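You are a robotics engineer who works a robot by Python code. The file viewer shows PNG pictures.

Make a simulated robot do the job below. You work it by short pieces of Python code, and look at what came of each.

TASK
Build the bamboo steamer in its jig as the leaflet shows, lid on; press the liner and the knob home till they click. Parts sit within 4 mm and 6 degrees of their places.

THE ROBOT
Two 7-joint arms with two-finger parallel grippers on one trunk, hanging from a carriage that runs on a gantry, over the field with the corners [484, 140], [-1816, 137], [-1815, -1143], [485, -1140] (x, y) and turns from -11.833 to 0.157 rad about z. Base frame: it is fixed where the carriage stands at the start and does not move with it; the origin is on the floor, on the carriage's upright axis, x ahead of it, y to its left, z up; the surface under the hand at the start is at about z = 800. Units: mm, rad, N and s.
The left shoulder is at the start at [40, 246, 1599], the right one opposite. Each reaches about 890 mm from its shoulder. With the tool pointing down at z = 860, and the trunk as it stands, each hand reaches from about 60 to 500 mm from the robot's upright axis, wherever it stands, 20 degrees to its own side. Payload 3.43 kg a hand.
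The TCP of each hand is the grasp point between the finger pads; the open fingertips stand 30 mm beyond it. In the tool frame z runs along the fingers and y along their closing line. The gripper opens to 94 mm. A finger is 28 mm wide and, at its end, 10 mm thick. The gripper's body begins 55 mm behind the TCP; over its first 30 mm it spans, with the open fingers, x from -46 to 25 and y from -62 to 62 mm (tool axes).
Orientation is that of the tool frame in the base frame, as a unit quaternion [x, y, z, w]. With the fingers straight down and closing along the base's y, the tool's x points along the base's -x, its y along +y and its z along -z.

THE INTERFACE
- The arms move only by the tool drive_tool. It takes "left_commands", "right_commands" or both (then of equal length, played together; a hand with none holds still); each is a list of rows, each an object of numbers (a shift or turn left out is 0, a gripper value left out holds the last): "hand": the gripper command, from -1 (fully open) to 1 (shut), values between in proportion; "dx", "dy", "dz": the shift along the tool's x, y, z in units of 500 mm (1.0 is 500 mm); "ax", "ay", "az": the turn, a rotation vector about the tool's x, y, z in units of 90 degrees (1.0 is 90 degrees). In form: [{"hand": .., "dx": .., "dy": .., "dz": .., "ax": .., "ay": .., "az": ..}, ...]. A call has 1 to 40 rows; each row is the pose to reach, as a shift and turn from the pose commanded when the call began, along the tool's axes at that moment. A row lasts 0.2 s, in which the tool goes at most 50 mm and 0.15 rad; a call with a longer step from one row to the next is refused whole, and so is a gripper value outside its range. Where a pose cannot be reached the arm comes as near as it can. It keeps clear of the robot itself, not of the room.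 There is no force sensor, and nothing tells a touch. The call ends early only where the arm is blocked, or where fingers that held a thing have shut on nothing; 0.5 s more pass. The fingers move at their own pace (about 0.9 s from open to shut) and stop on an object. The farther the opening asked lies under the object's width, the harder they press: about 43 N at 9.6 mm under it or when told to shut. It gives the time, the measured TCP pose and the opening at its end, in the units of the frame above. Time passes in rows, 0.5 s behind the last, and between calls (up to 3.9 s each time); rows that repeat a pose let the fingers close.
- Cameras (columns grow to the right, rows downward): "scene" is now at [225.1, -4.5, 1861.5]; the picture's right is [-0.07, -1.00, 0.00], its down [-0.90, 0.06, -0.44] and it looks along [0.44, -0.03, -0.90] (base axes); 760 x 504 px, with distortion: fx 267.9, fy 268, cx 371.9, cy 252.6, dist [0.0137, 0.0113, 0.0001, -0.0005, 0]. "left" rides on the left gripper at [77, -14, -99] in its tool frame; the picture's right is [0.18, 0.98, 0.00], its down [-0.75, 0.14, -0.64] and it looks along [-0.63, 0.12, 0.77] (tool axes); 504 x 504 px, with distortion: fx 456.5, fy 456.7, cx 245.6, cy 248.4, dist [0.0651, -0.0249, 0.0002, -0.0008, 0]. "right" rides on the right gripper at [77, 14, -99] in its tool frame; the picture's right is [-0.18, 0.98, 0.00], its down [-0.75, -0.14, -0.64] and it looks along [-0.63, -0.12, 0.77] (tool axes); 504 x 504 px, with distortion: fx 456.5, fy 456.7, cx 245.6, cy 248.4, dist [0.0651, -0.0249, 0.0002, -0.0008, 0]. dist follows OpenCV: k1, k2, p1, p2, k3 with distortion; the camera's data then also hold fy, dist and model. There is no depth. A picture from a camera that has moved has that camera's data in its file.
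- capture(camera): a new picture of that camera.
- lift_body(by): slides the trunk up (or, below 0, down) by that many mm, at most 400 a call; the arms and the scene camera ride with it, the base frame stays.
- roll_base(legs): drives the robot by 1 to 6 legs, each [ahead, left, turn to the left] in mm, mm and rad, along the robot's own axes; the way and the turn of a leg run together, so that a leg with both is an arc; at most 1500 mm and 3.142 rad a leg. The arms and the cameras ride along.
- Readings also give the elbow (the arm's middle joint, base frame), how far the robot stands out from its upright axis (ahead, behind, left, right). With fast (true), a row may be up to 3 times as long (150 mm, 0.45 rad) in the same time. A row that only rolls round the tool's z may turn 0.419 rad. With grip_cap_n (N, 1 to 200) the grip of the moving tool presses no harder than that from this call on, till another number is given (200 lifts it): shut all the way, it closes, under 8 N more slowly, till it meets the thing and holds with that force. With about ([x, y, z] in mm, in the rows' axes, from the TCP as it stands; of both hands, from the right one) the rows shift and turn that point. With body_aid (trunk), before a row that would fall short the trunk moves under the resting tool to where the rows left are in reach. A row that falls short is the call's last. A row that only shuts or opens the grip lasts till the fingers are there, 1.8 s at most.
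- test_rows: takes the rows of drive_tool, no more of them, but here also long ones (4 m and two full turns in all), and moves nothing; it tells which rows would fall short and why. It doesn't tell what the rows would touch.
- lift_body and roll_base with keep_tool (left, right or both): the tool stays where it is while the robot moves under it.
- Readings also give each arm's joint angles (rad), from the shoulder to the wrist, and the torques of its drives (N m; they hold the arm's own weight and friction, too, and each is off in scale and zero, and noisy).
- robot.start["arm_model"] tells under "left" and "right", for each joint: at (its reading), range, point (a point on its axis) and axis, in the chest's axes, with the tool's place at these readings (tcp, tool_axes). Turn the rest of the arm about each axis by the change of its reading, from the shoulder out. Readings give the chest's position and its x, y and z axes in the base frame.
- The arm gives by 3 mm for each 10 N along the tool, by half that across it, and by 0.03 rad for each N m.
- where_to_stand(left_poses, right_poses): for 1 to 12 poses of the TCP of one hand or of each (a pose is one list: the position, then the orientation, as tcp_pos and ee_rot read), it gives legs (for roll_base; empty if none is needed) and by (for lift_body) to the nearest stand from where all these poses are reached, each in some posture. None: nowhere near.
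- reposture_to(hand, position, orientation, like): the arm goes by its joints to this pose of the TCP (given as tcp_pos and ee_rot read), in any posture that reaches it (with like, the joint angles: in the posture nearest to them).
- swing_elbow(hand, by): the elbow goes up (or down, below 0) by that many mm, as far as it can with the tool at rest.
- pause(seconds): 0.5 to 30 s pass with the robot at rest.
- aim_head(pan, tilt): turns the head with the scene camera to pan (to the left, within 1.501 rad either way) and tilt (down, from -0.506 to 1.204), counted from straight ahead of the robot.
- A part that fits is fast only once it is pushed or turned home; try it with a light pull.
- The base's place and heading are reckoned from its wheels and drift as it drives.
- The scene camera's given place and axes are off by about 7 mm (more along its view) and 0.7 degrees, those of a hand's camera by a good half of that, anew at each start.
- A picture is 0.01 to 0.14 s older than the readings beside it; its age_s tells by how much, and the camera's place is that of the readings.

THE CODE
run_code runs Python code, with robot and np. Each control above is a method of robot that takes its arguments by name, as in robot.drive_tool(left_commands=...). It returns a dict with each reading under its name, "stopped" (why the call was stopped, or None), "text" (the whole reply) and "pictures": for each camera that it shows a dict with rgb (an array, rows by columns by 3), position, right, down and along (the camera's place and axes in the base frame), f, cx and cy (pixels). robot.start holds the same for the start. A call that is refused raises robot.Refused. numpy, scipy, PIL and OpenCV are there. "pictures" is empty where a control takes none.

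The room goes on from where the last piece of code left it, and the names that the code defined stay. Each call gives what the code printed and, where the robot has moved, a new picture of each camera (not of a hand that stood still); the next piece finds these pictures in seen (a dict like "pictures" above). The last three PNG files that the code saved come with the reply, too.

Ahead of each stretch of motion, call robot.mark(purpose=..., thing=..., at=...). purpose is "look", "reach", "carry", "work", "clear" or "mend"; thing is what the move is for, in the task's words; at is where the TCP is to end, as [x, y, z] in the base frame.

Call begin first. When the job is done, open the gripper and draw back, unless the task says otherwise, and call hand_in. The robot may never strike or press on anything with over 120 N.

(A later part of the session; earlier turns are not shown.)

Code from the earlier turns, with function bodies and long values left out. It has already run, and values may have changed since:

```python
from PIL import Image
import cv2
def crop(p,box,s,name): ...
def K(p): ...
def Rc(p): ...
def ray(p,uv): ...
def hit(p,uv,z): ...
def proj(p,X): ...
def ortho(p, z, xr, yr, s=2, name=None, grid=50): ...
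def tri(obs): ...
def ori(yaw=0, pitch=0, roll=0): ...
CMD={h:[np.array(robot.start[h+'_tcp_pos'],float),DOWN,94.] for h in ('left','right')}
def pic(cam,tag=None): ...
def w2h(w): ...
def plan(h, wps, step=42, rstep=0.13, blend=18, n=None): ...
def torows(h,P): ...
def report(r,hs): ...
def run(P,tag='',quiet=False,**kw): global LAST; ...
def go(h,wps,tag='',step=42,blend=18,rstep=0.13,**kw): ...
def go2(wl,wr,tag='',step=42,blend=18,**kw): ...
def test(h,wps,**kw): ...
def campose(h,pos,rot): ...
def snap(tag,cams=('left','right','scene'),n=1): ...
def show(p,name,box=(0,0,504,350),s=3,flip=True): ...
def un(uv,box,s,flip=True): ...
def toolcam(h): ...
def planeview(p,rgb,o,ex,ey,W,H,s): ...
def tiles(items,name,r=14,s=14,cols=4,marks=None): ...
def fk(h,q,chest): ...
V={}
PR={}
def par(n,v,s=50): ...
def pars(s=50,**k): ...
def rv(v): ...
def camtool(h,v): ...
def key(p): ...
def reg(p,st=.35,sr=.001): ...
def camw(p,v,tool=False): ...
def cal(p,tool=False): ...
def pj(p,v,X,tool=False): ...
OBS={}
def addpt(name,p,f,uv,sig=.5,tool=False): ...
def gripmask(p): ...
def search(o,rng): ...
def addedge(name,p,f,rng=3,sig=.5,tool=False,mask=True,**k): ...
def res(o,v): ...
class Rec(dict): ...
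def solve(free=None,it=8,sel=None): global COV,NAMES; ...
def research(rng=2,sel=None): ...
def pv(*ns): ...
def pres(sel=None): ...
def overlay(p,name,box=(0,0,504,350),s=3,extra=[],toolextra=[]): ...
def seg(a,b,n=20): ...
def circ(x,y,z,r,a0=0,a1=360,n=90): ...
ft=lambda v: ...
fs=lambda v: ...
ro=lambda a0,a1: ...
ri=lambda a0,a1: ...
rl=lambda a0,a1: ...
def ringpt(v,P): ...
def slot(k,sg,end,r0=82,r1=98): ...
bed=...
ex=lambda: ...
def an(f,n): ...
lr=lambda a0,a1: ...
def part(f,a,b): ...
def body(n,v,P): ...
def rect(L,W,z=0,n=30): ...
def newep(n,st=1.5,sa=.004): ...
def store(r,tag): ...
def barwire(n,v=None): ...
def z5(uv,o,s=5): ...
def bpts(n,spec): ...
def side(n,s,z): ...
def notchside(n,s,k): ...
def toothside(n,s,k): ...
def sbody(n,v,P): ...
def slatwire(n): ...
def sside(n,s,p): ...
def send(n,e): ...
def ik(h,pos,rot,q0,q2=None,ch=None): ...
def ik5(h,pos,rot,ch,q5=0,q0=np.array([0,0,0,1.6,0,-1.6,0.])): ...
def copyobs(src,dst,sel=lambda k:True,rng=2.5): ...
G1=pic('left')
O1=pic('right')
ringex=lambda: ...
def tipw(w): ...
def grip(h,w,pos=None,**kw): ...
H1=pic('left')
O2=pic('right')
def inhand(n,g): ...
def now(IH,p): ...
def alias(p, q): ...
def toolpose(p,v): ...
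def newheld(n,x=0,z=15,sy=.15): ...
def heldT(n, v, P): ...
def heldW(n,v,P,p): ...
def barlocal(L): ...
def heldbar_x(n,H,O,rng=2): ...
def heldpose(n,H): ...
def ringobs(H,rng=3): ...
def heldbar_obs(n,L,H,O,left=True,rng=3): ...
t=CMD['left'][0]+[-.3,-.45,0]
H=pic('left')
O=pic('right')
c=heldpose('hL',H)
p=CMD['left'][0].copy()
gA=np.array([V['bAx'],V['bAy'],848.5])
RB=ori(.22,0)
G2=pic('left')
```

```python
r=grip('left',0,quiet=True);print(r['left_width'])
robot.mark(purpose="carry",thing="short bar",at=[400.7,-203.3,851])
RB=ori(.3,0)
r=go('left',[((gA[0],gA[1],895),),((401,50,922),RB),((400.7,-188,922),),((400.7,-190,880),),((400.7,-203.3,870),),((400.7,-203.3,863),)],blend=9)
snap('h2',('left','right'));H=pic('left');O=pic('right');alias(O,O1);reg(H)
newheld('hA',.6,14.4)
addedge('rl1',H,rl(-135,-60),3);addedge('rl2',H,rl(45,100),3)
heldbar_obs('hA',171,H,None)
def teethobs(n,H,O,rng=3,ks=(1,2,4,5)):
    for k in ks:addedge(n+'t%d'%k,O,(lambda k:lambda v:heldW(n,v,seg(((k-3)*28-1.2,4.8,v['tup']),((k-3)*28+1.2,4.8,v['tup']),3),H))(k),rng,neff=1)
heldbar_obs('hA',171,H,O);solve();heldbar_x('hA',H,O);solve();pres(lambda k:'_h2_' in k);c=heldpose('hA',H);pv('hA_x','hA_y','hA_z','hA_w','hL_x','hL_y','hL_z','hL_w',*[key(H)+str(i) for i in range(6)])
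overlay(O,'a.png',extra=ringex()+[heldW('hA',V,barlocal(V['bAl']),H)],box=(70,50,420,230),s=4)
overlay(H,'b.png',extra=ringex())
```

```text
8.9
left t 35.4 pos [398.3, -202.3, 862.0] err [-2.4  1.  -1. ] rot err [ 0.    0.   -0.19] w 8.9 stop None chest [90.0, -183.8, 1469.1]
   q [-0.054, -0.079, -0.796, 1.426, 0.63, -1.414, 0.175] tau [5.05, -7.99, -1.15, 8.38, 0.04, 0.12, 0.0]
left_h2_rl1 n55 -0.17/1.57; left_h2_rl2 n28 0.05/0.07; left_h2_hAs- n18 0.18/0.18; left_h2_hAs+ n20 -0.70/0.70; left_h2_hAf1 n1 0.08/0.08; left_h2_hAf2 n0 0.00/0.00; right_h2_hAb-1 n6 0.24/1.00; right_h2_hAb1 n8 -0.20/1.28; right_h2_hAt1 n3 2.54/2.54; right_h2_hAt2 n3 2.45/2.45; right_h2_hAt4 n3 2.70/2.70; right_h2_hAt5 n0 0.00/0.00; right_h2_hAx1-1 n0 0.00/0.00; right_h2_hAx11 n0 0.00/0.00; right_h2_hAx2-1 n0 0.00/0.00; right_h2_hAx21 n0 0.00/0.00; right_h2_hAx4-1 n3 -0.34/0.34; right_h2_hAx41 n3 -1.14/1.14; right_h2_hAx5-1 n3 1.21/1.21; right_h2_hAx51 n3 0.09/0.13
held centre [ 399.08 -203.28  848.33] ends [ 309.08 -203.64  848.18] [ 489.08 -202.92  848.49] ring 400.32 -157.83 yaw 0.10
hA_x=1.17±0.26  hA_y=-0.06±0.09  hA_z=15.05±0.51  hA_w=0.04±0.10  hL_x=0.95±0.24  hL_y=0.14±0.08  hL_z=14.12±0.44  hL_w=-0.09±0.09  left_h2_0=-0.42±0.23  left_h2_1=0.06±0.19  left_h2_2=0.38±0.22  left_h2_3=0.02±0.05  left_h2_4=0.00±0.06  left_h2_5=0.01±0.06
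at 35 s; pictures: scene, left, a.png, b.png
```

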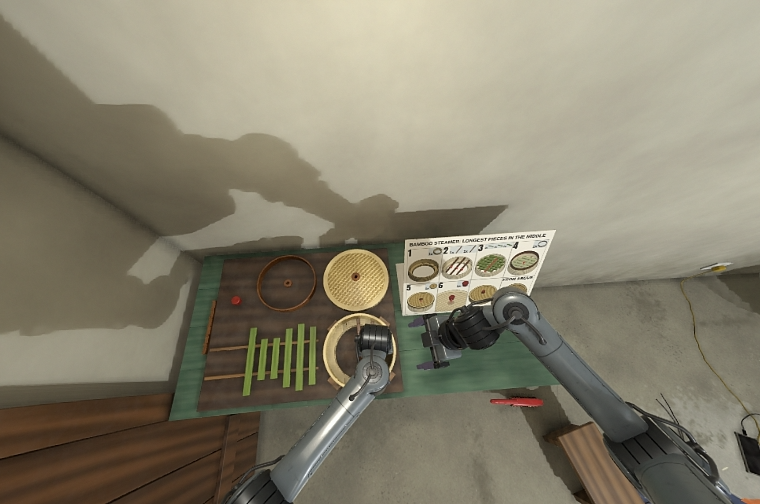

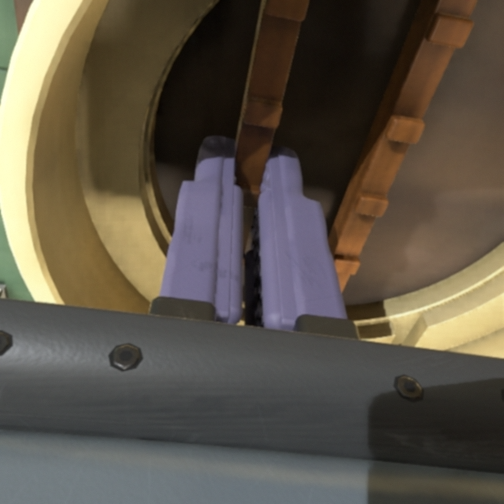

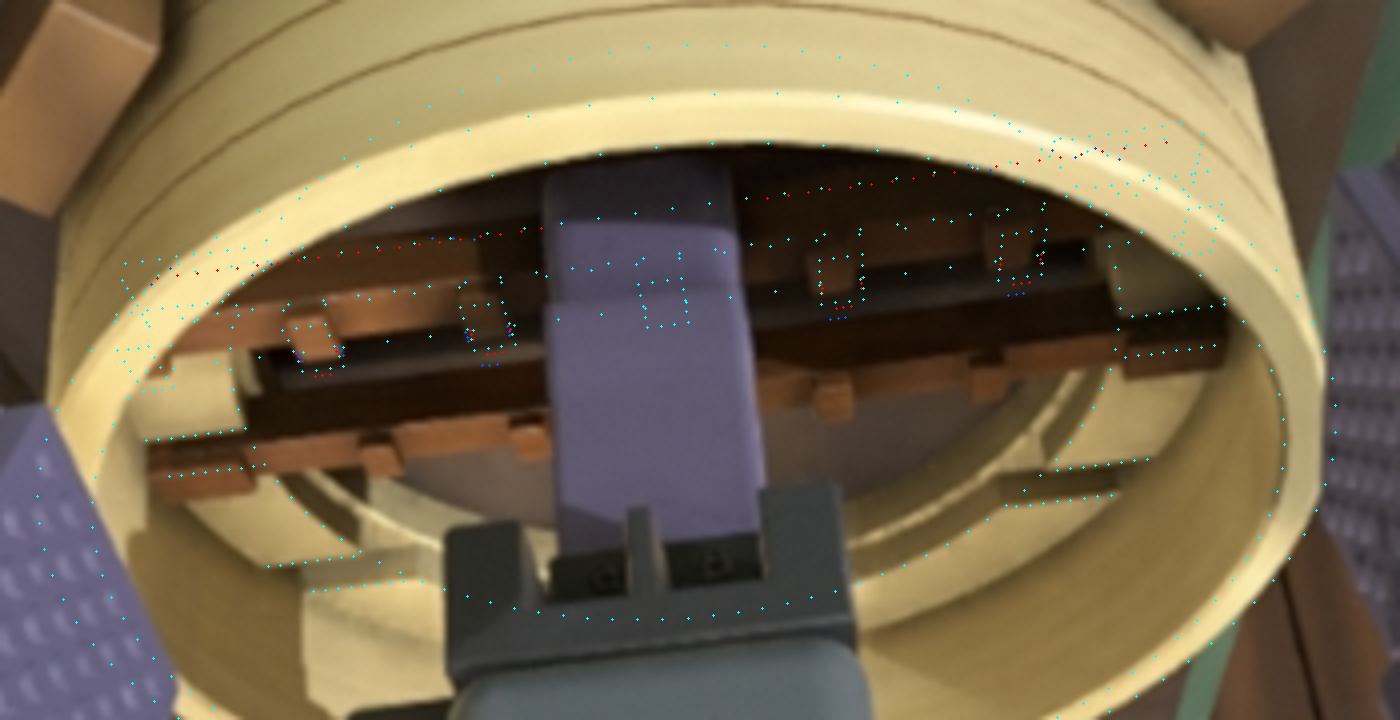

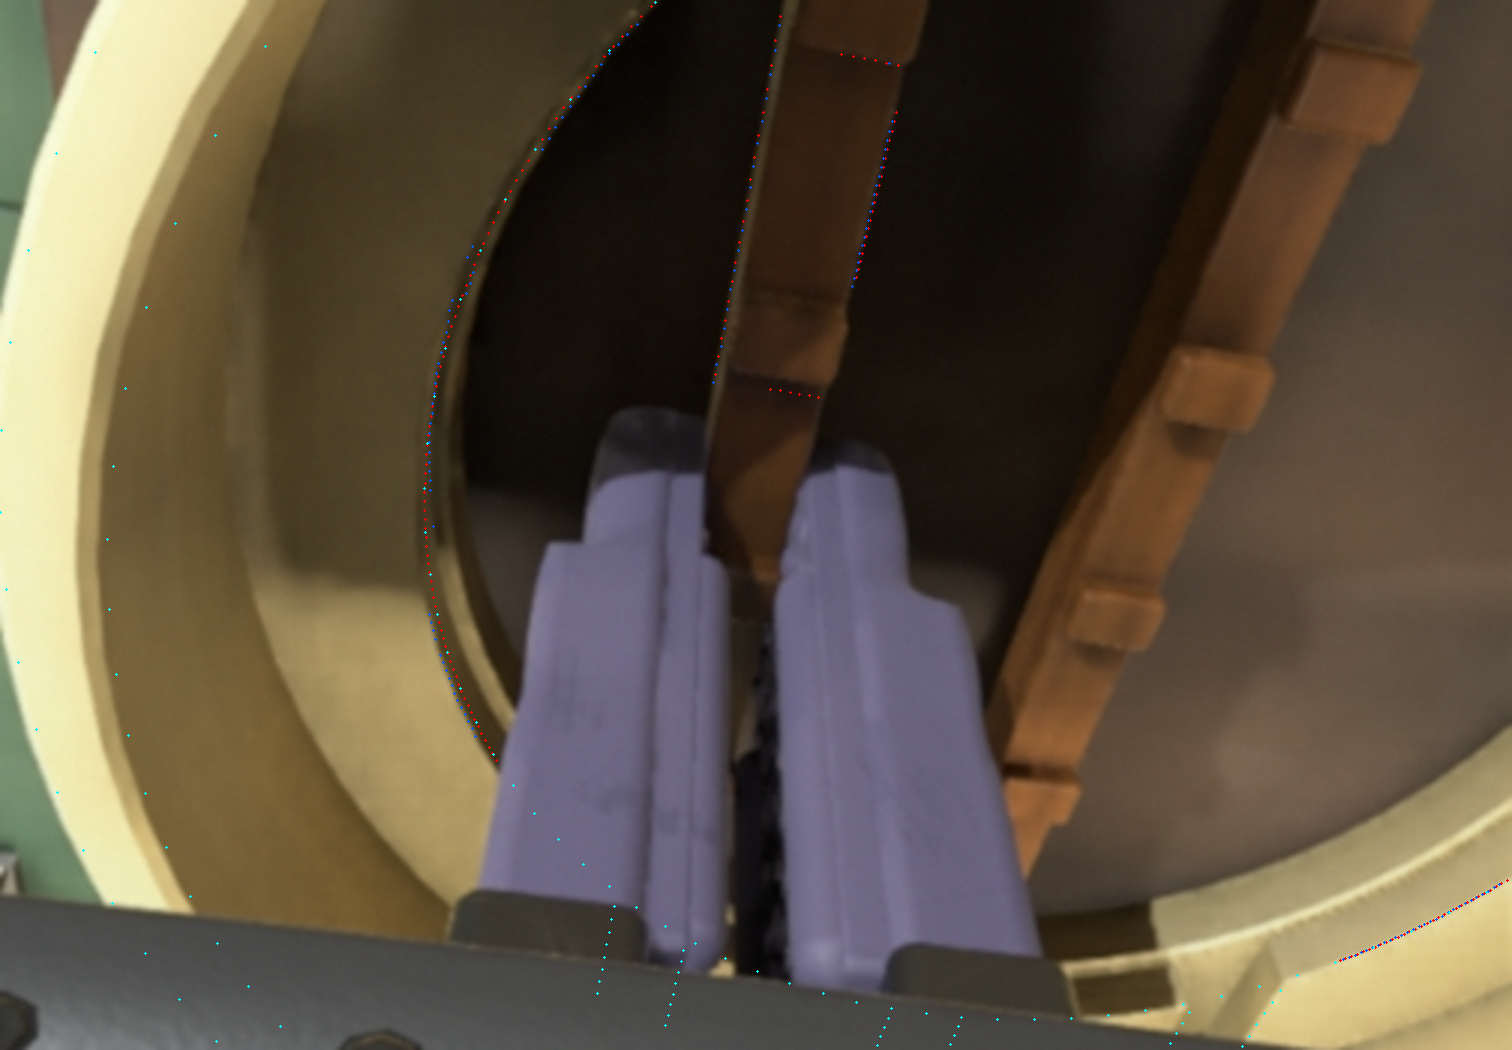

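```python
def drop(sel):
    for k in [k for k in OBS if sel(k)]:del OBS[k]
drop(lambda k:'_h2_hA' in k or k=='left_h2_rl1')
V['hA_z']=18.3;V['hA_x']=.2;PR['hA_z']=(18,3)
def bright(p,g=.55):
    q=dict(p);q['rgb']=(255*(p['rgb']/255.)**g).astype('uint8');return q
Image.fromarray(np.hstack([cv2.resize(bright(p)['rgb'][0:260,190:330],None,fx=4,fy=4,interpolation=cv2.INTER_CUBIC) for p in(pic('left','h1c'),G2,H)])).save('c.png')
overlay(bright(O),'a.png',extra=[heldW('hA',V,barlocal(V['bAl']),H)],box=(100,80,380,190),s=5)
overlay(bright(H),'b.png',toolextra=[heldT('hA',V,barlocal(V['bAl']))],extra=ringex())
```

```text
at 35 s; pictures: c.png, a.png, b.png
```

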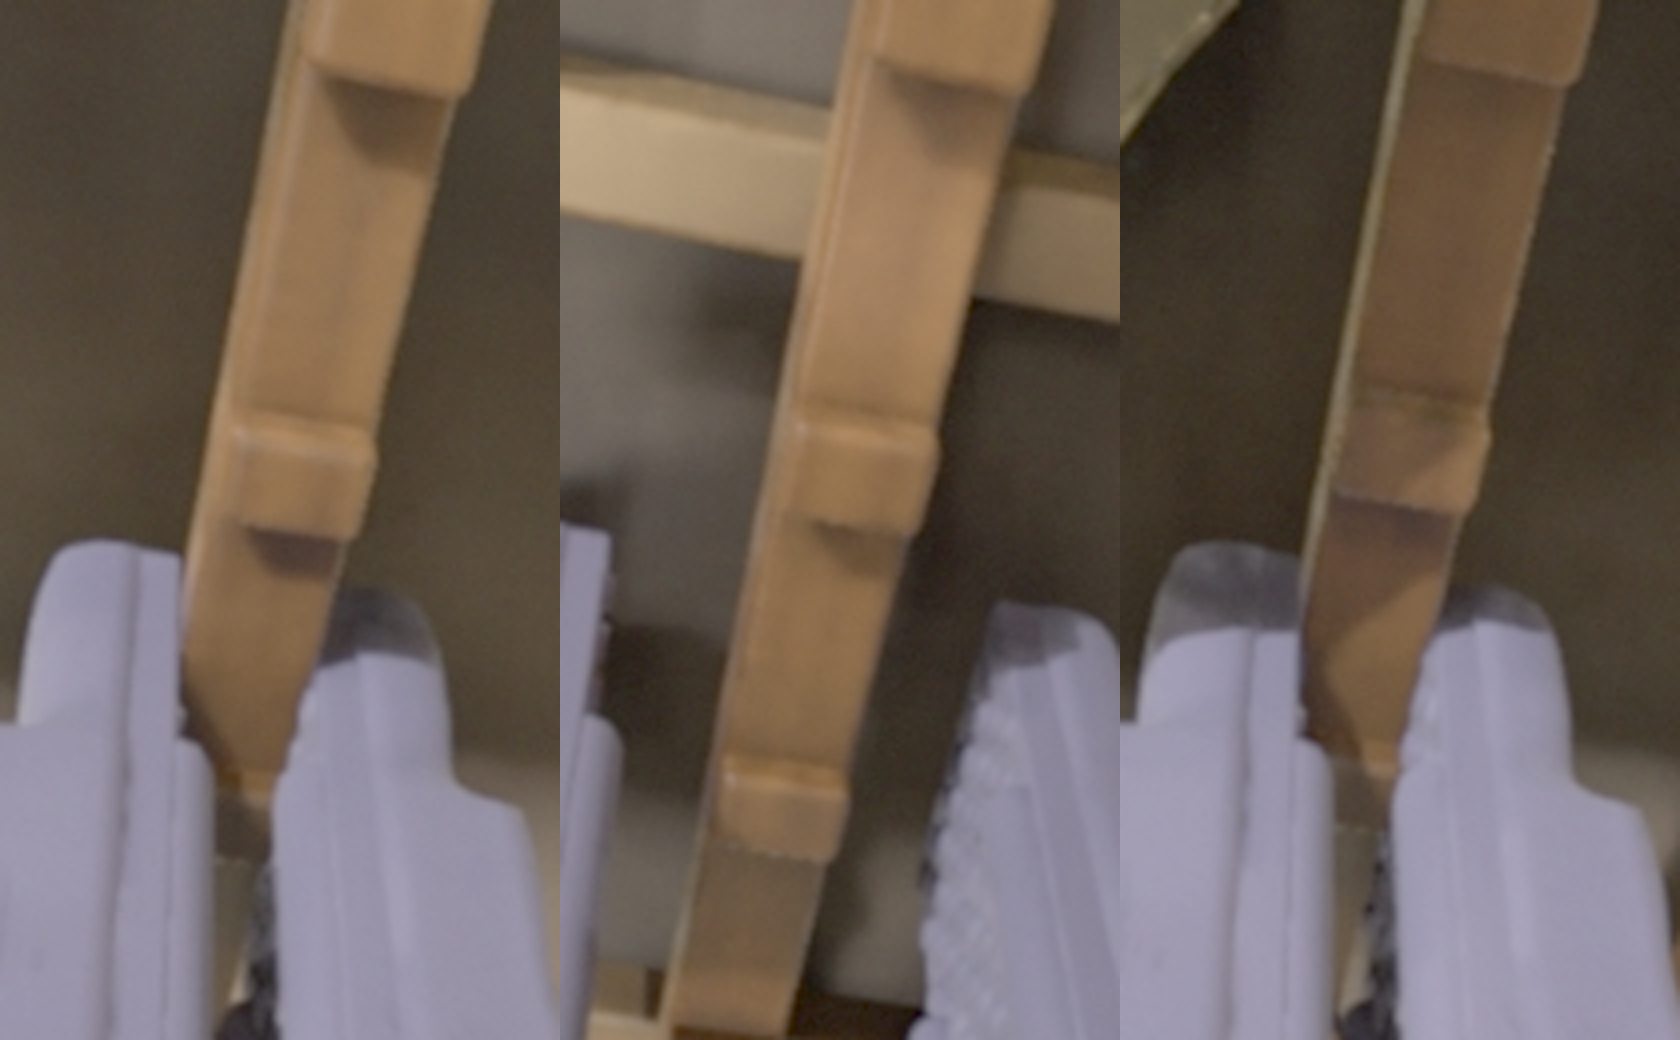

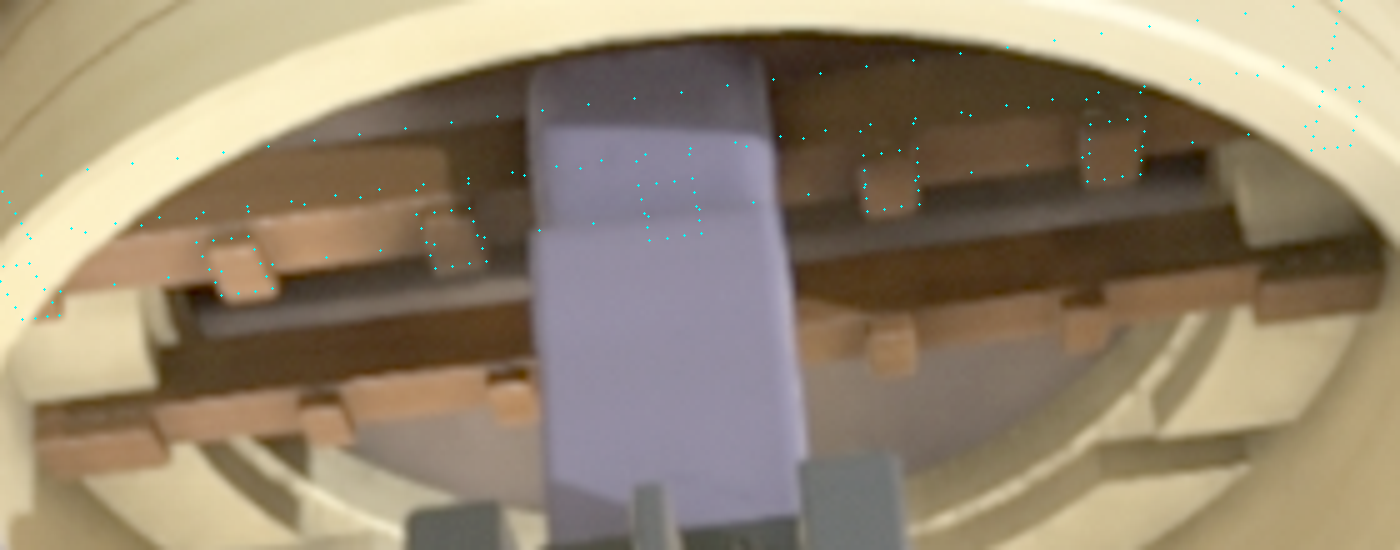

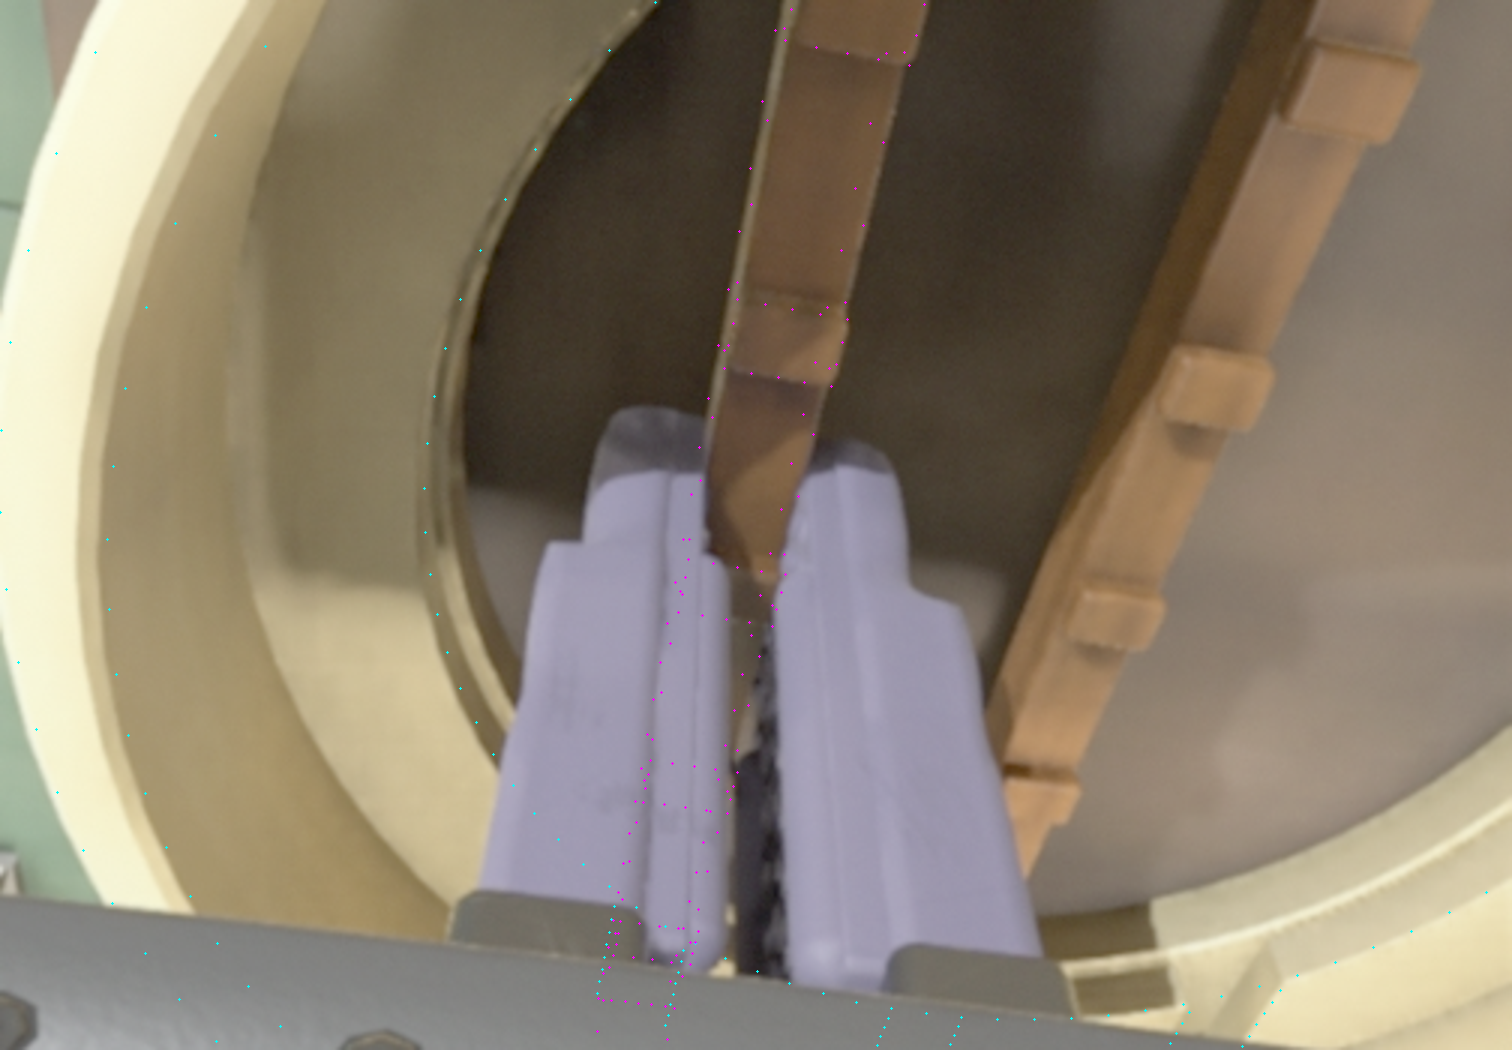

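```python
t=CMD['left'][0].copy()
r=run({'left':[(np.array([t[0]+.2,t[1],z]),RB,0) for z in(861,858,855.5,854)]})
snap('h2d',('left','right'));H=pic('left');O=pic('right');alias(O,O1);reg(H,.7)
par('pLx',400.4,1);par('pLy',-157.9,.5);par('pLz',836.8,1);par('pLa',.1,.3);V['pLl']=V['bLl'];PR['pLl']=(V['bLl'],.1)
def placed(k,x=400.3):
    v=dict(V);v.update(tx=x,ty=V['cy']+45*k,tz=837.5,ta=.1,tl=V['bAl'] if k else V['bLl']);return barwire('t',v)
overlay(bright(O),'a.png',extra=[placed(0),placed(-1)],box=(100,80,380,190),s=5)
overlay(bright(H),'b.png',extra=[placed(0),placed(-1)])
```

```text
left t 36.4 pos [399.8, -201.7, 855.5] err [-1.1  1.6  1.5] rot err [ 0.    0.   -0.07] w 8.9 stop None chest [90.1, -183.7, 1469.2]
   q [-0.058, -0.093, -0.775, 1.396, 0.616, -1.388, 0.173] tau [4.52, -7.47, -1.11, 5.95, -0.14, 0.11, -0.04]
at 36 s; pictures: scene, left, a.png, b.png
```

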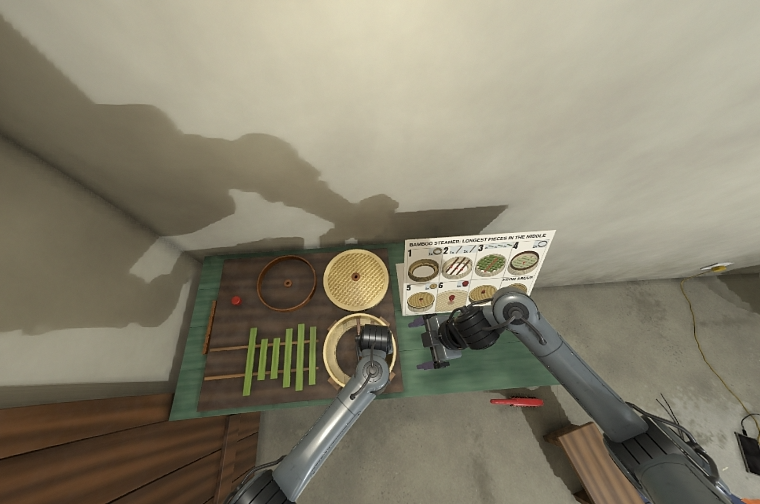

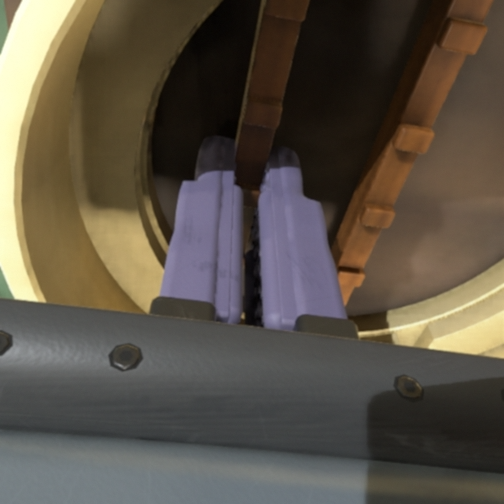

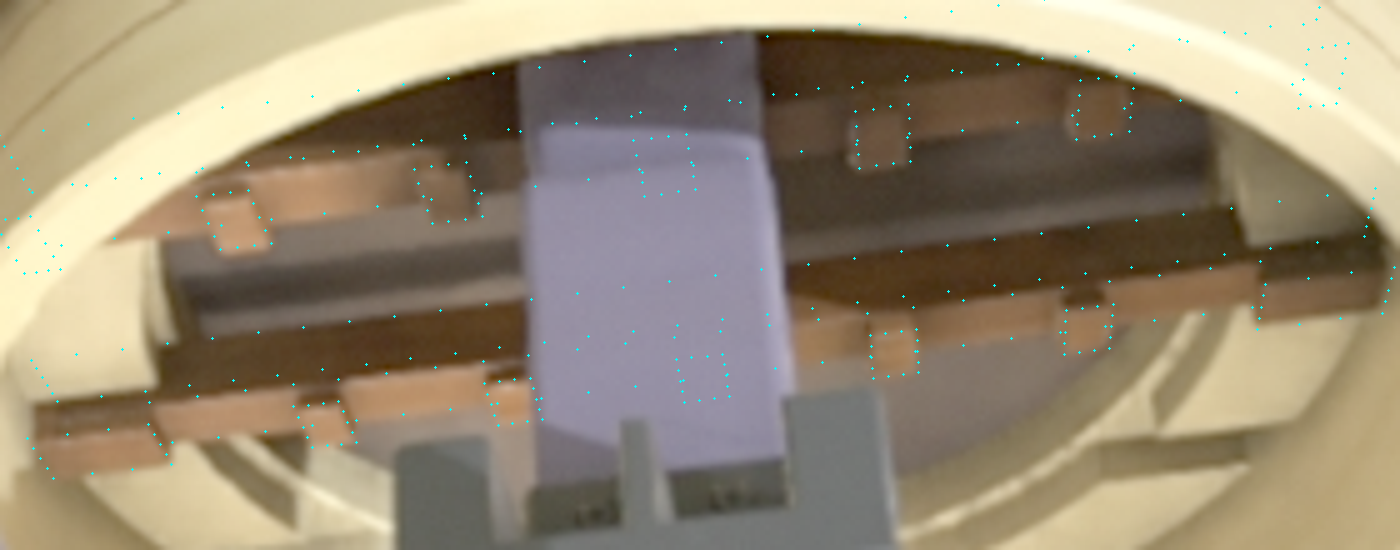

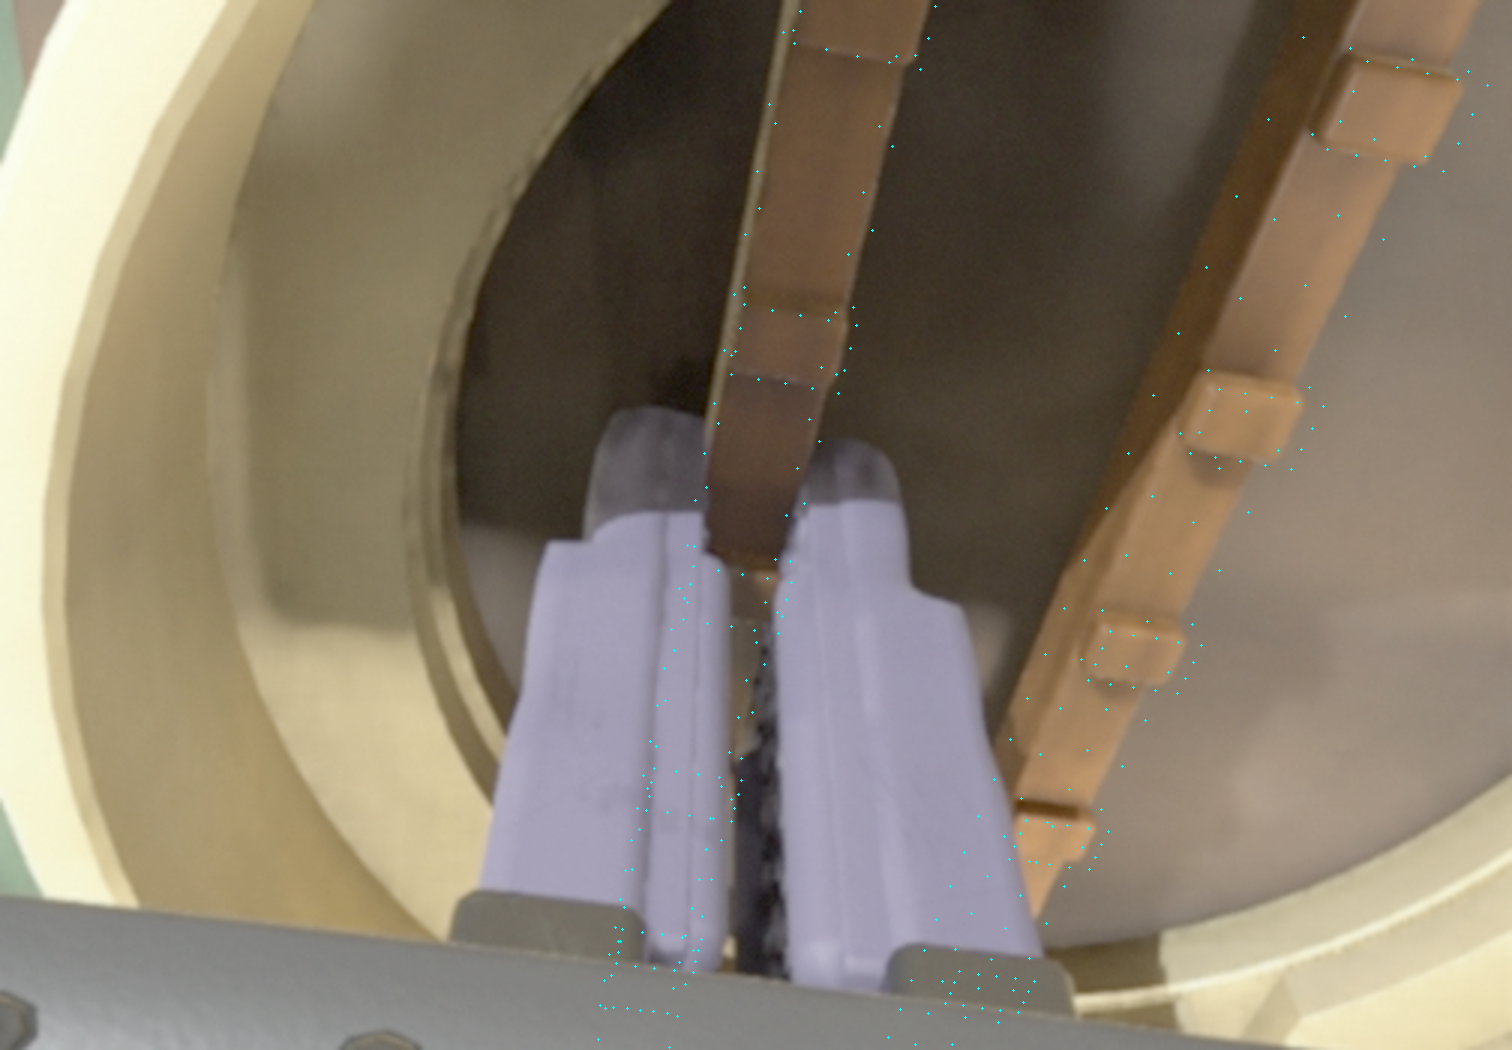

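```python
robot.mark(purpose="clear",thing="short bar",at=[401,-203,915])
p=CMD['left'][0].copy()
r=grip('left',28,p+[0,0,1.2],quiet=True)
robot.mark(purpose="reach",thing="second short bar",at=[518,329,841])
pv('bBx','bBy','bBz','bBa')
gB=np.array([V['bBx'],V['bBy'],858]);RS=ori(V['bBa']+.2,0)
r=go('left',[((p[0],p[1],922),),((490,220,915),RS,28),((gB[0],gB[1],885),),(gB,)],blend=12)
snap('g3');G3=pic('left')
overlay(bright(G3),'a.png',extra=[barwire('bB'),bed['y1'](V)],toolextra=[tipw(G3['width'])])
overlay(bright(G2),'b.png',extra=[barwire('bB'),bed['y1'](V)],box=(390,180,504,360),s=8)
```

```text
bBx=518.00±0.70  bBy=328.81±0.38  bBz=813.68±0.96  bBa=-1.14±0.13
left t 41.0 pos [519.7, 329.6, 858.1] err [1.7  0.79 0.1 ] rot err [-0.23  0.23  0.02] w 28.4 stop None chest [90.0, -183.8, 1469.0]
   q [0.269, 0.127, 0.6, 1.072, 0.232, -1.363, -0.852] tau [12.41, 9.0, -1.14, 8.29, -0.01, 0.14, 0.11]
at 41 s; pictures: scene, left, a.png, b.png
```

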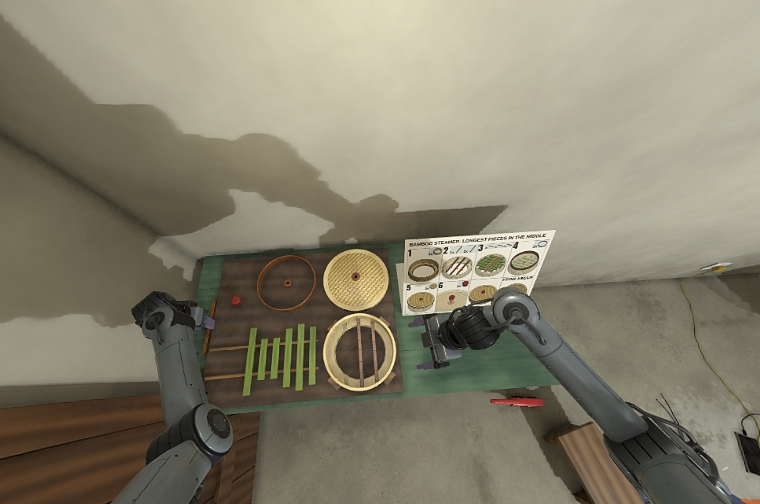

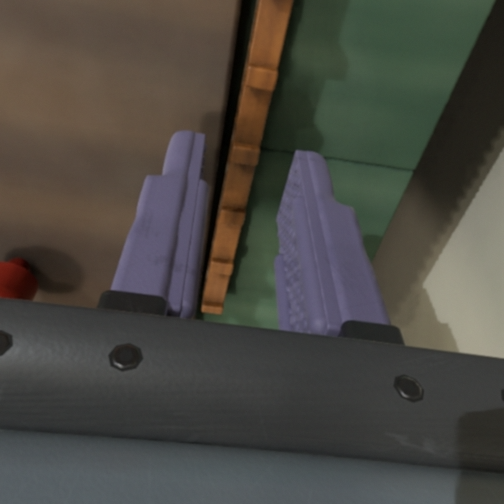

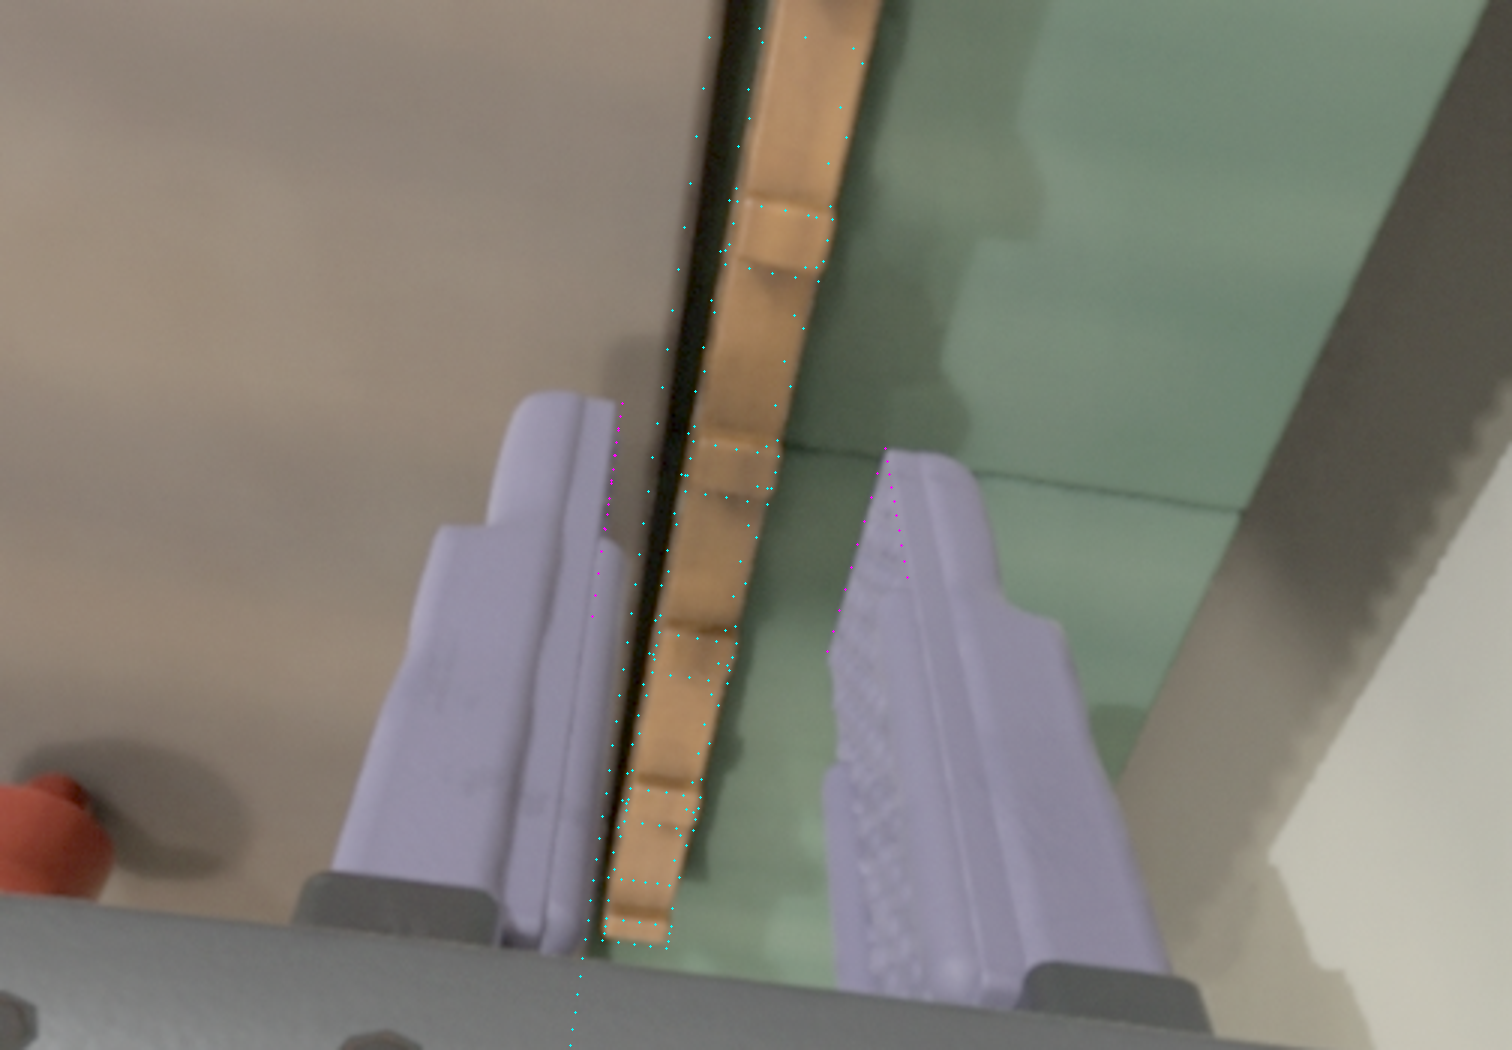

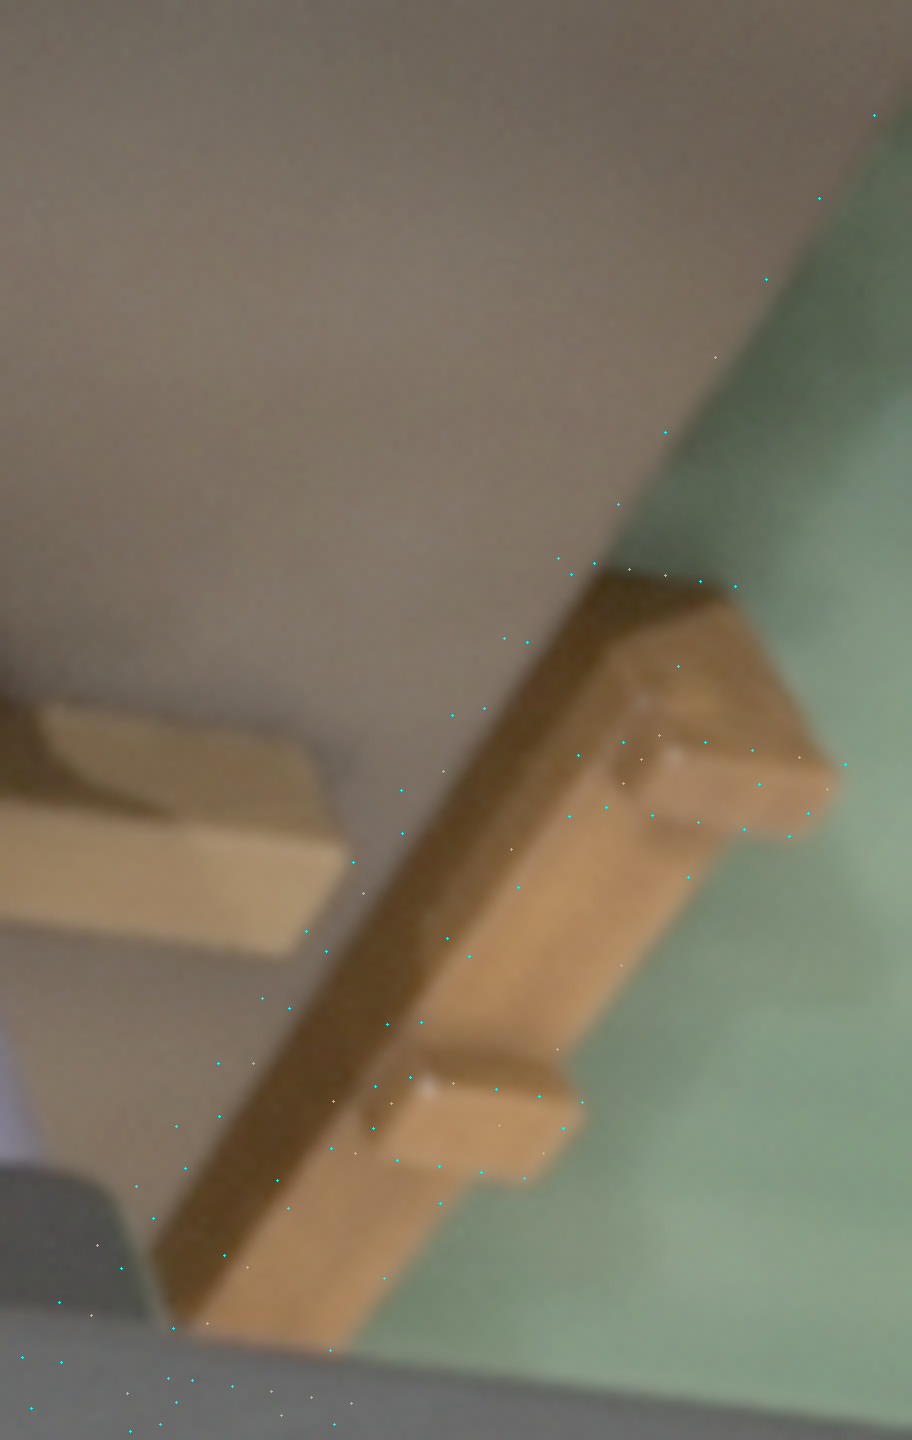

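```python
addedge('y1',G3,bed['y1'],5);addedge('y1',G2,bed['y1'],4);addedge('y1',G1,bed['y1'],4)
addpt('bB',G3,bpts('bB','n2 f2 n3 f3 n4 n5 n6 ft'.split()),z5([(787,207),(778,267),(739,443),(731,495),(699,635),(664,789),(638,920),(635,943)],(0,0),3),.8)
addpt('bB',G2,bpts('bB','nt f0 n1 f1'.split()),z5([(752,760),(725,828),(500,1092),(462,1174)],(390,180),8),.8)
addpt('bA',G2,bpts('bA','f1 n2 f2 n3 f3 n4 n5'.split()),z5([(860,62),(799,322),(788,397),(740,582),(732,641),(692,788),(658,950)],(0,0),3),.8)
addedge('bBs',G3,side('bB',-1,lambda v:-v['bh']),4)
addedge('bAs',G2,side('bA',-1,lambda v:-v['bh']),4)
for k in range(1,6):addedge('bBn%d'%k,G3,notchside('bB',1,k),3,neff=1.5);addedge('bAn%d'%k,G2,notchside('bA',1,k),3,neff=1.5)
addedge('s1_s',G2,sside('s1',-1,G2),3)
solve();research(2,lambda k:'_g2_' in k or '_g3_' in k);solve();V['bBl']=V['bAl']
pres(lambda k:'_g2_' in k or '_g3_' in k or 'y1' in k);pv('bBx','bBy','bBz','bBa','zb','by1','bAz','bh','td','slz','zt','zl',*[key(G3)+str(i) for i in range(6)],'eL_0','eL_1','eL_2')
```

```text
left_start_y1 n28 -0.13/0.13; left_v1_y1 n71 -0.45/0.45; left_v2_y1 n27 0.04/0.31; left_g3_y1 n30 0.14/0.23; left_g2_y1 n16 0.06/0.11; left_g1_y1 n10 0.15/0.21; left_g3_bB [ 0.9 -0.5 -0.5  0.6  0.2  0.6 -0.5 -0.2  0.3 -0.   1.1  0.5  0.6  0.2  0.1 -0.7]; left_g2_bB [ 1.4 -0.1 -1.5 -0.4  1.2  0.2 -1.4 -0.4]; left_g2_bA [-0.6  0.   0.2  0.6 -1.4 -0.9  0.2  1.5 -1.2 -0.5  1.   0.1  0.1 -0.2]; left_g3_bBs n31 0.23/0.25; left_g2_bAs n26 0.04/0.17; left_g3_bBn1 n5 -0.40/0.40; left_g2_bAn1 n5 -0.45/0.45; left_g3_bBn2 n5 0.07/0.13; left_g2_bAn2 n5 -0.57/0.57; left_g3_bBn3 n5 -0.08/0.12; left_g2_bAn3 n5 0.28/0.28; left_g3_bBn4 n5 -0.38/0.38; left_g2_bAn4 n5 -0.33/0.33; left_g3_bBn5 n5 -0.34/0.34; left_g2_bAn5 n0 0.00/0.00; left_g2_s1_s n23 -0.10/0.11
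bBx=517.52±0.39  bBy=328.82±0.24  bBz=813.84±0.59  bBa=-1.21±0.07  zb=809.05±0.58  by1=319.71±0.24  bAz=834.16±0.54  bh=14.01±0.17  td=3.90±0.16  slz=823.16±0.64  zt=869.73±0.46  zl=831.27±0.48  left_g3_0=0.13±0.25  left_g3_1=-0.22±0.21  left_g3_2=0.20±0.29  left_g3_3=-0.01±0.06  left_g3_4=-0.00±0.06  left_g3_5=0.06±0.05  eL_0=0.05±0.06  eL_1=0.12±0.06  eL_2=-0.09±0.05
at 41 s; pictures: none, as the robot has not moved
```

```python
gB=body('bB',V,[(-14,0,0)])[0];gB=np.array([gB[0]-.1,gB[1]+.15,839.7]);RS=ori(V['bBa']+.1,0.1)
robot.mark(purpose="reach",thing="second short bar",at=gB.round(1).tolist())
r=go('left',[((gB[0],gB[1],848),RS),(gB,)],step=10,blend=4)
snap('g3b',('left',));G3b=pic('left')
overlay(bright(G3b),'a.png',extra=[barwire('bB'),bed['y1'](V)],toolextra=[tipw(G3b['width'])])
```

```text
left t 42.3 pos [505.5, 330.6, 841.3] err [2.08 1.33 1.6 ] rot err [-0.34  0.1  -0.38] w 28.1 stop None chest [90.1, -183.6, 1469.1]
   q [0.246, 0.117, 0.634, 1.058, 0.208, -1.325, -0.864] tau [10.18, 7.8, -0.99, 6.85, 0.06, 0.45, 0.04]
at 42 s; pictures: scene, left, a.png
```

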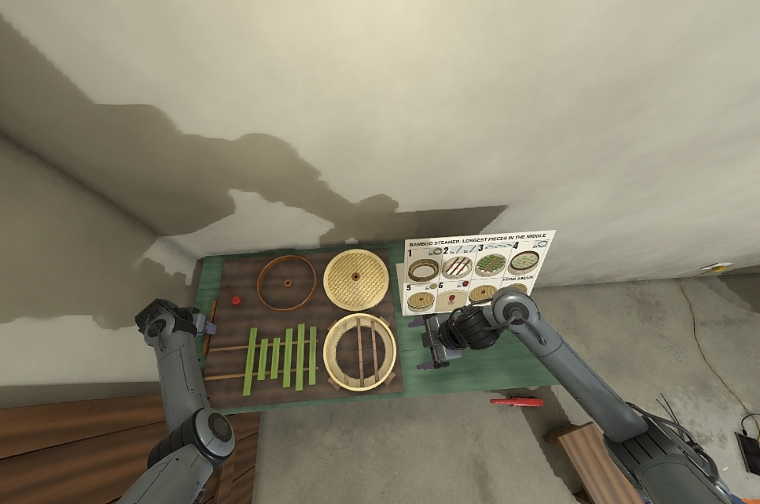

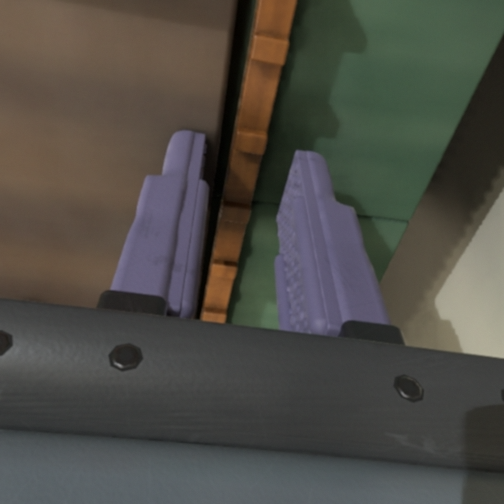

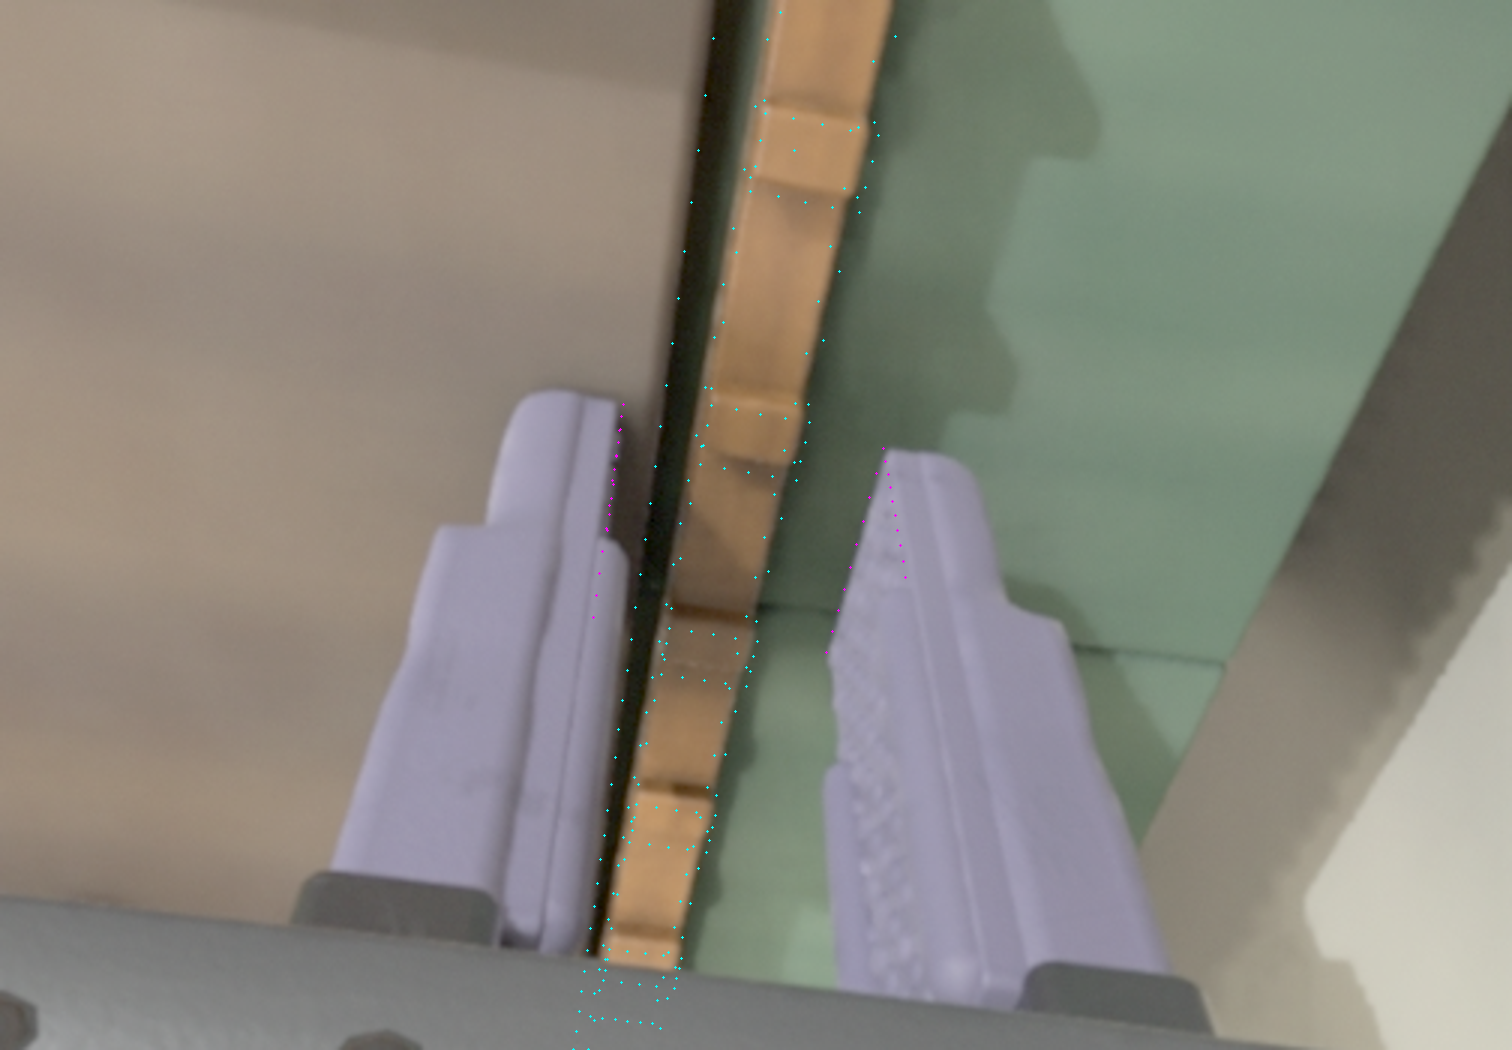

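```python
gB=gB+[-.4,0,.9]
r=run({'left':[(gB,RS,24),(gB,RS,0),(gB,RS,0)]},grip_cap_n=25)
snap('g3c',('left',));a=pic('left')
if r['left_width']>6:
    robot.mark(purpose="carry",thing="second short bar",at=[386.5,-113,863])
    r=go('left',[((gB[0],gB[1],880),)],step=14)
    snap('g3d',('left',));b=pic('left')
    Image.fromarray(np.hstack([cv2.resize(bright(p)['rgb'][0:260,190:330],None,fx=4,fy=4,interpolation=cv2.INTER_CUBIC) for p in(G3b,a,b)])).save('c.png')
```

```text
left t 44.1 pos [504.3, 329.8, 841.6] err [1.28 0.53 1.  ] rot err [-0.11 -0.01 -0.15] w 9.3 stop None chest [90.3, -183.7, 1469.0]
   q [0.243, 0.113, 0.635, 1.065, 0.208, -1.321, -0.864] tau [9.97, 7.75, -1.3, 7.55, 0.21, 0.09, -0.04]
left t 45.4 pos [503.9, 329.0, 881.5] err [ 0.88 -0.27  1.5 ] rot err [-0.11 -0.01 -0.26] w 9.2 stop None chest [90.0, -183.8, 1469.0]
   q [0.202, 0.105, 0.606, 1.223, 0.227, -1.447, -0.86] tau [11.24, 8.66, -0.68, 8.87, 0.11, -0.05, -0.02]
at 45 s; pictures: scene, left, c.png
```

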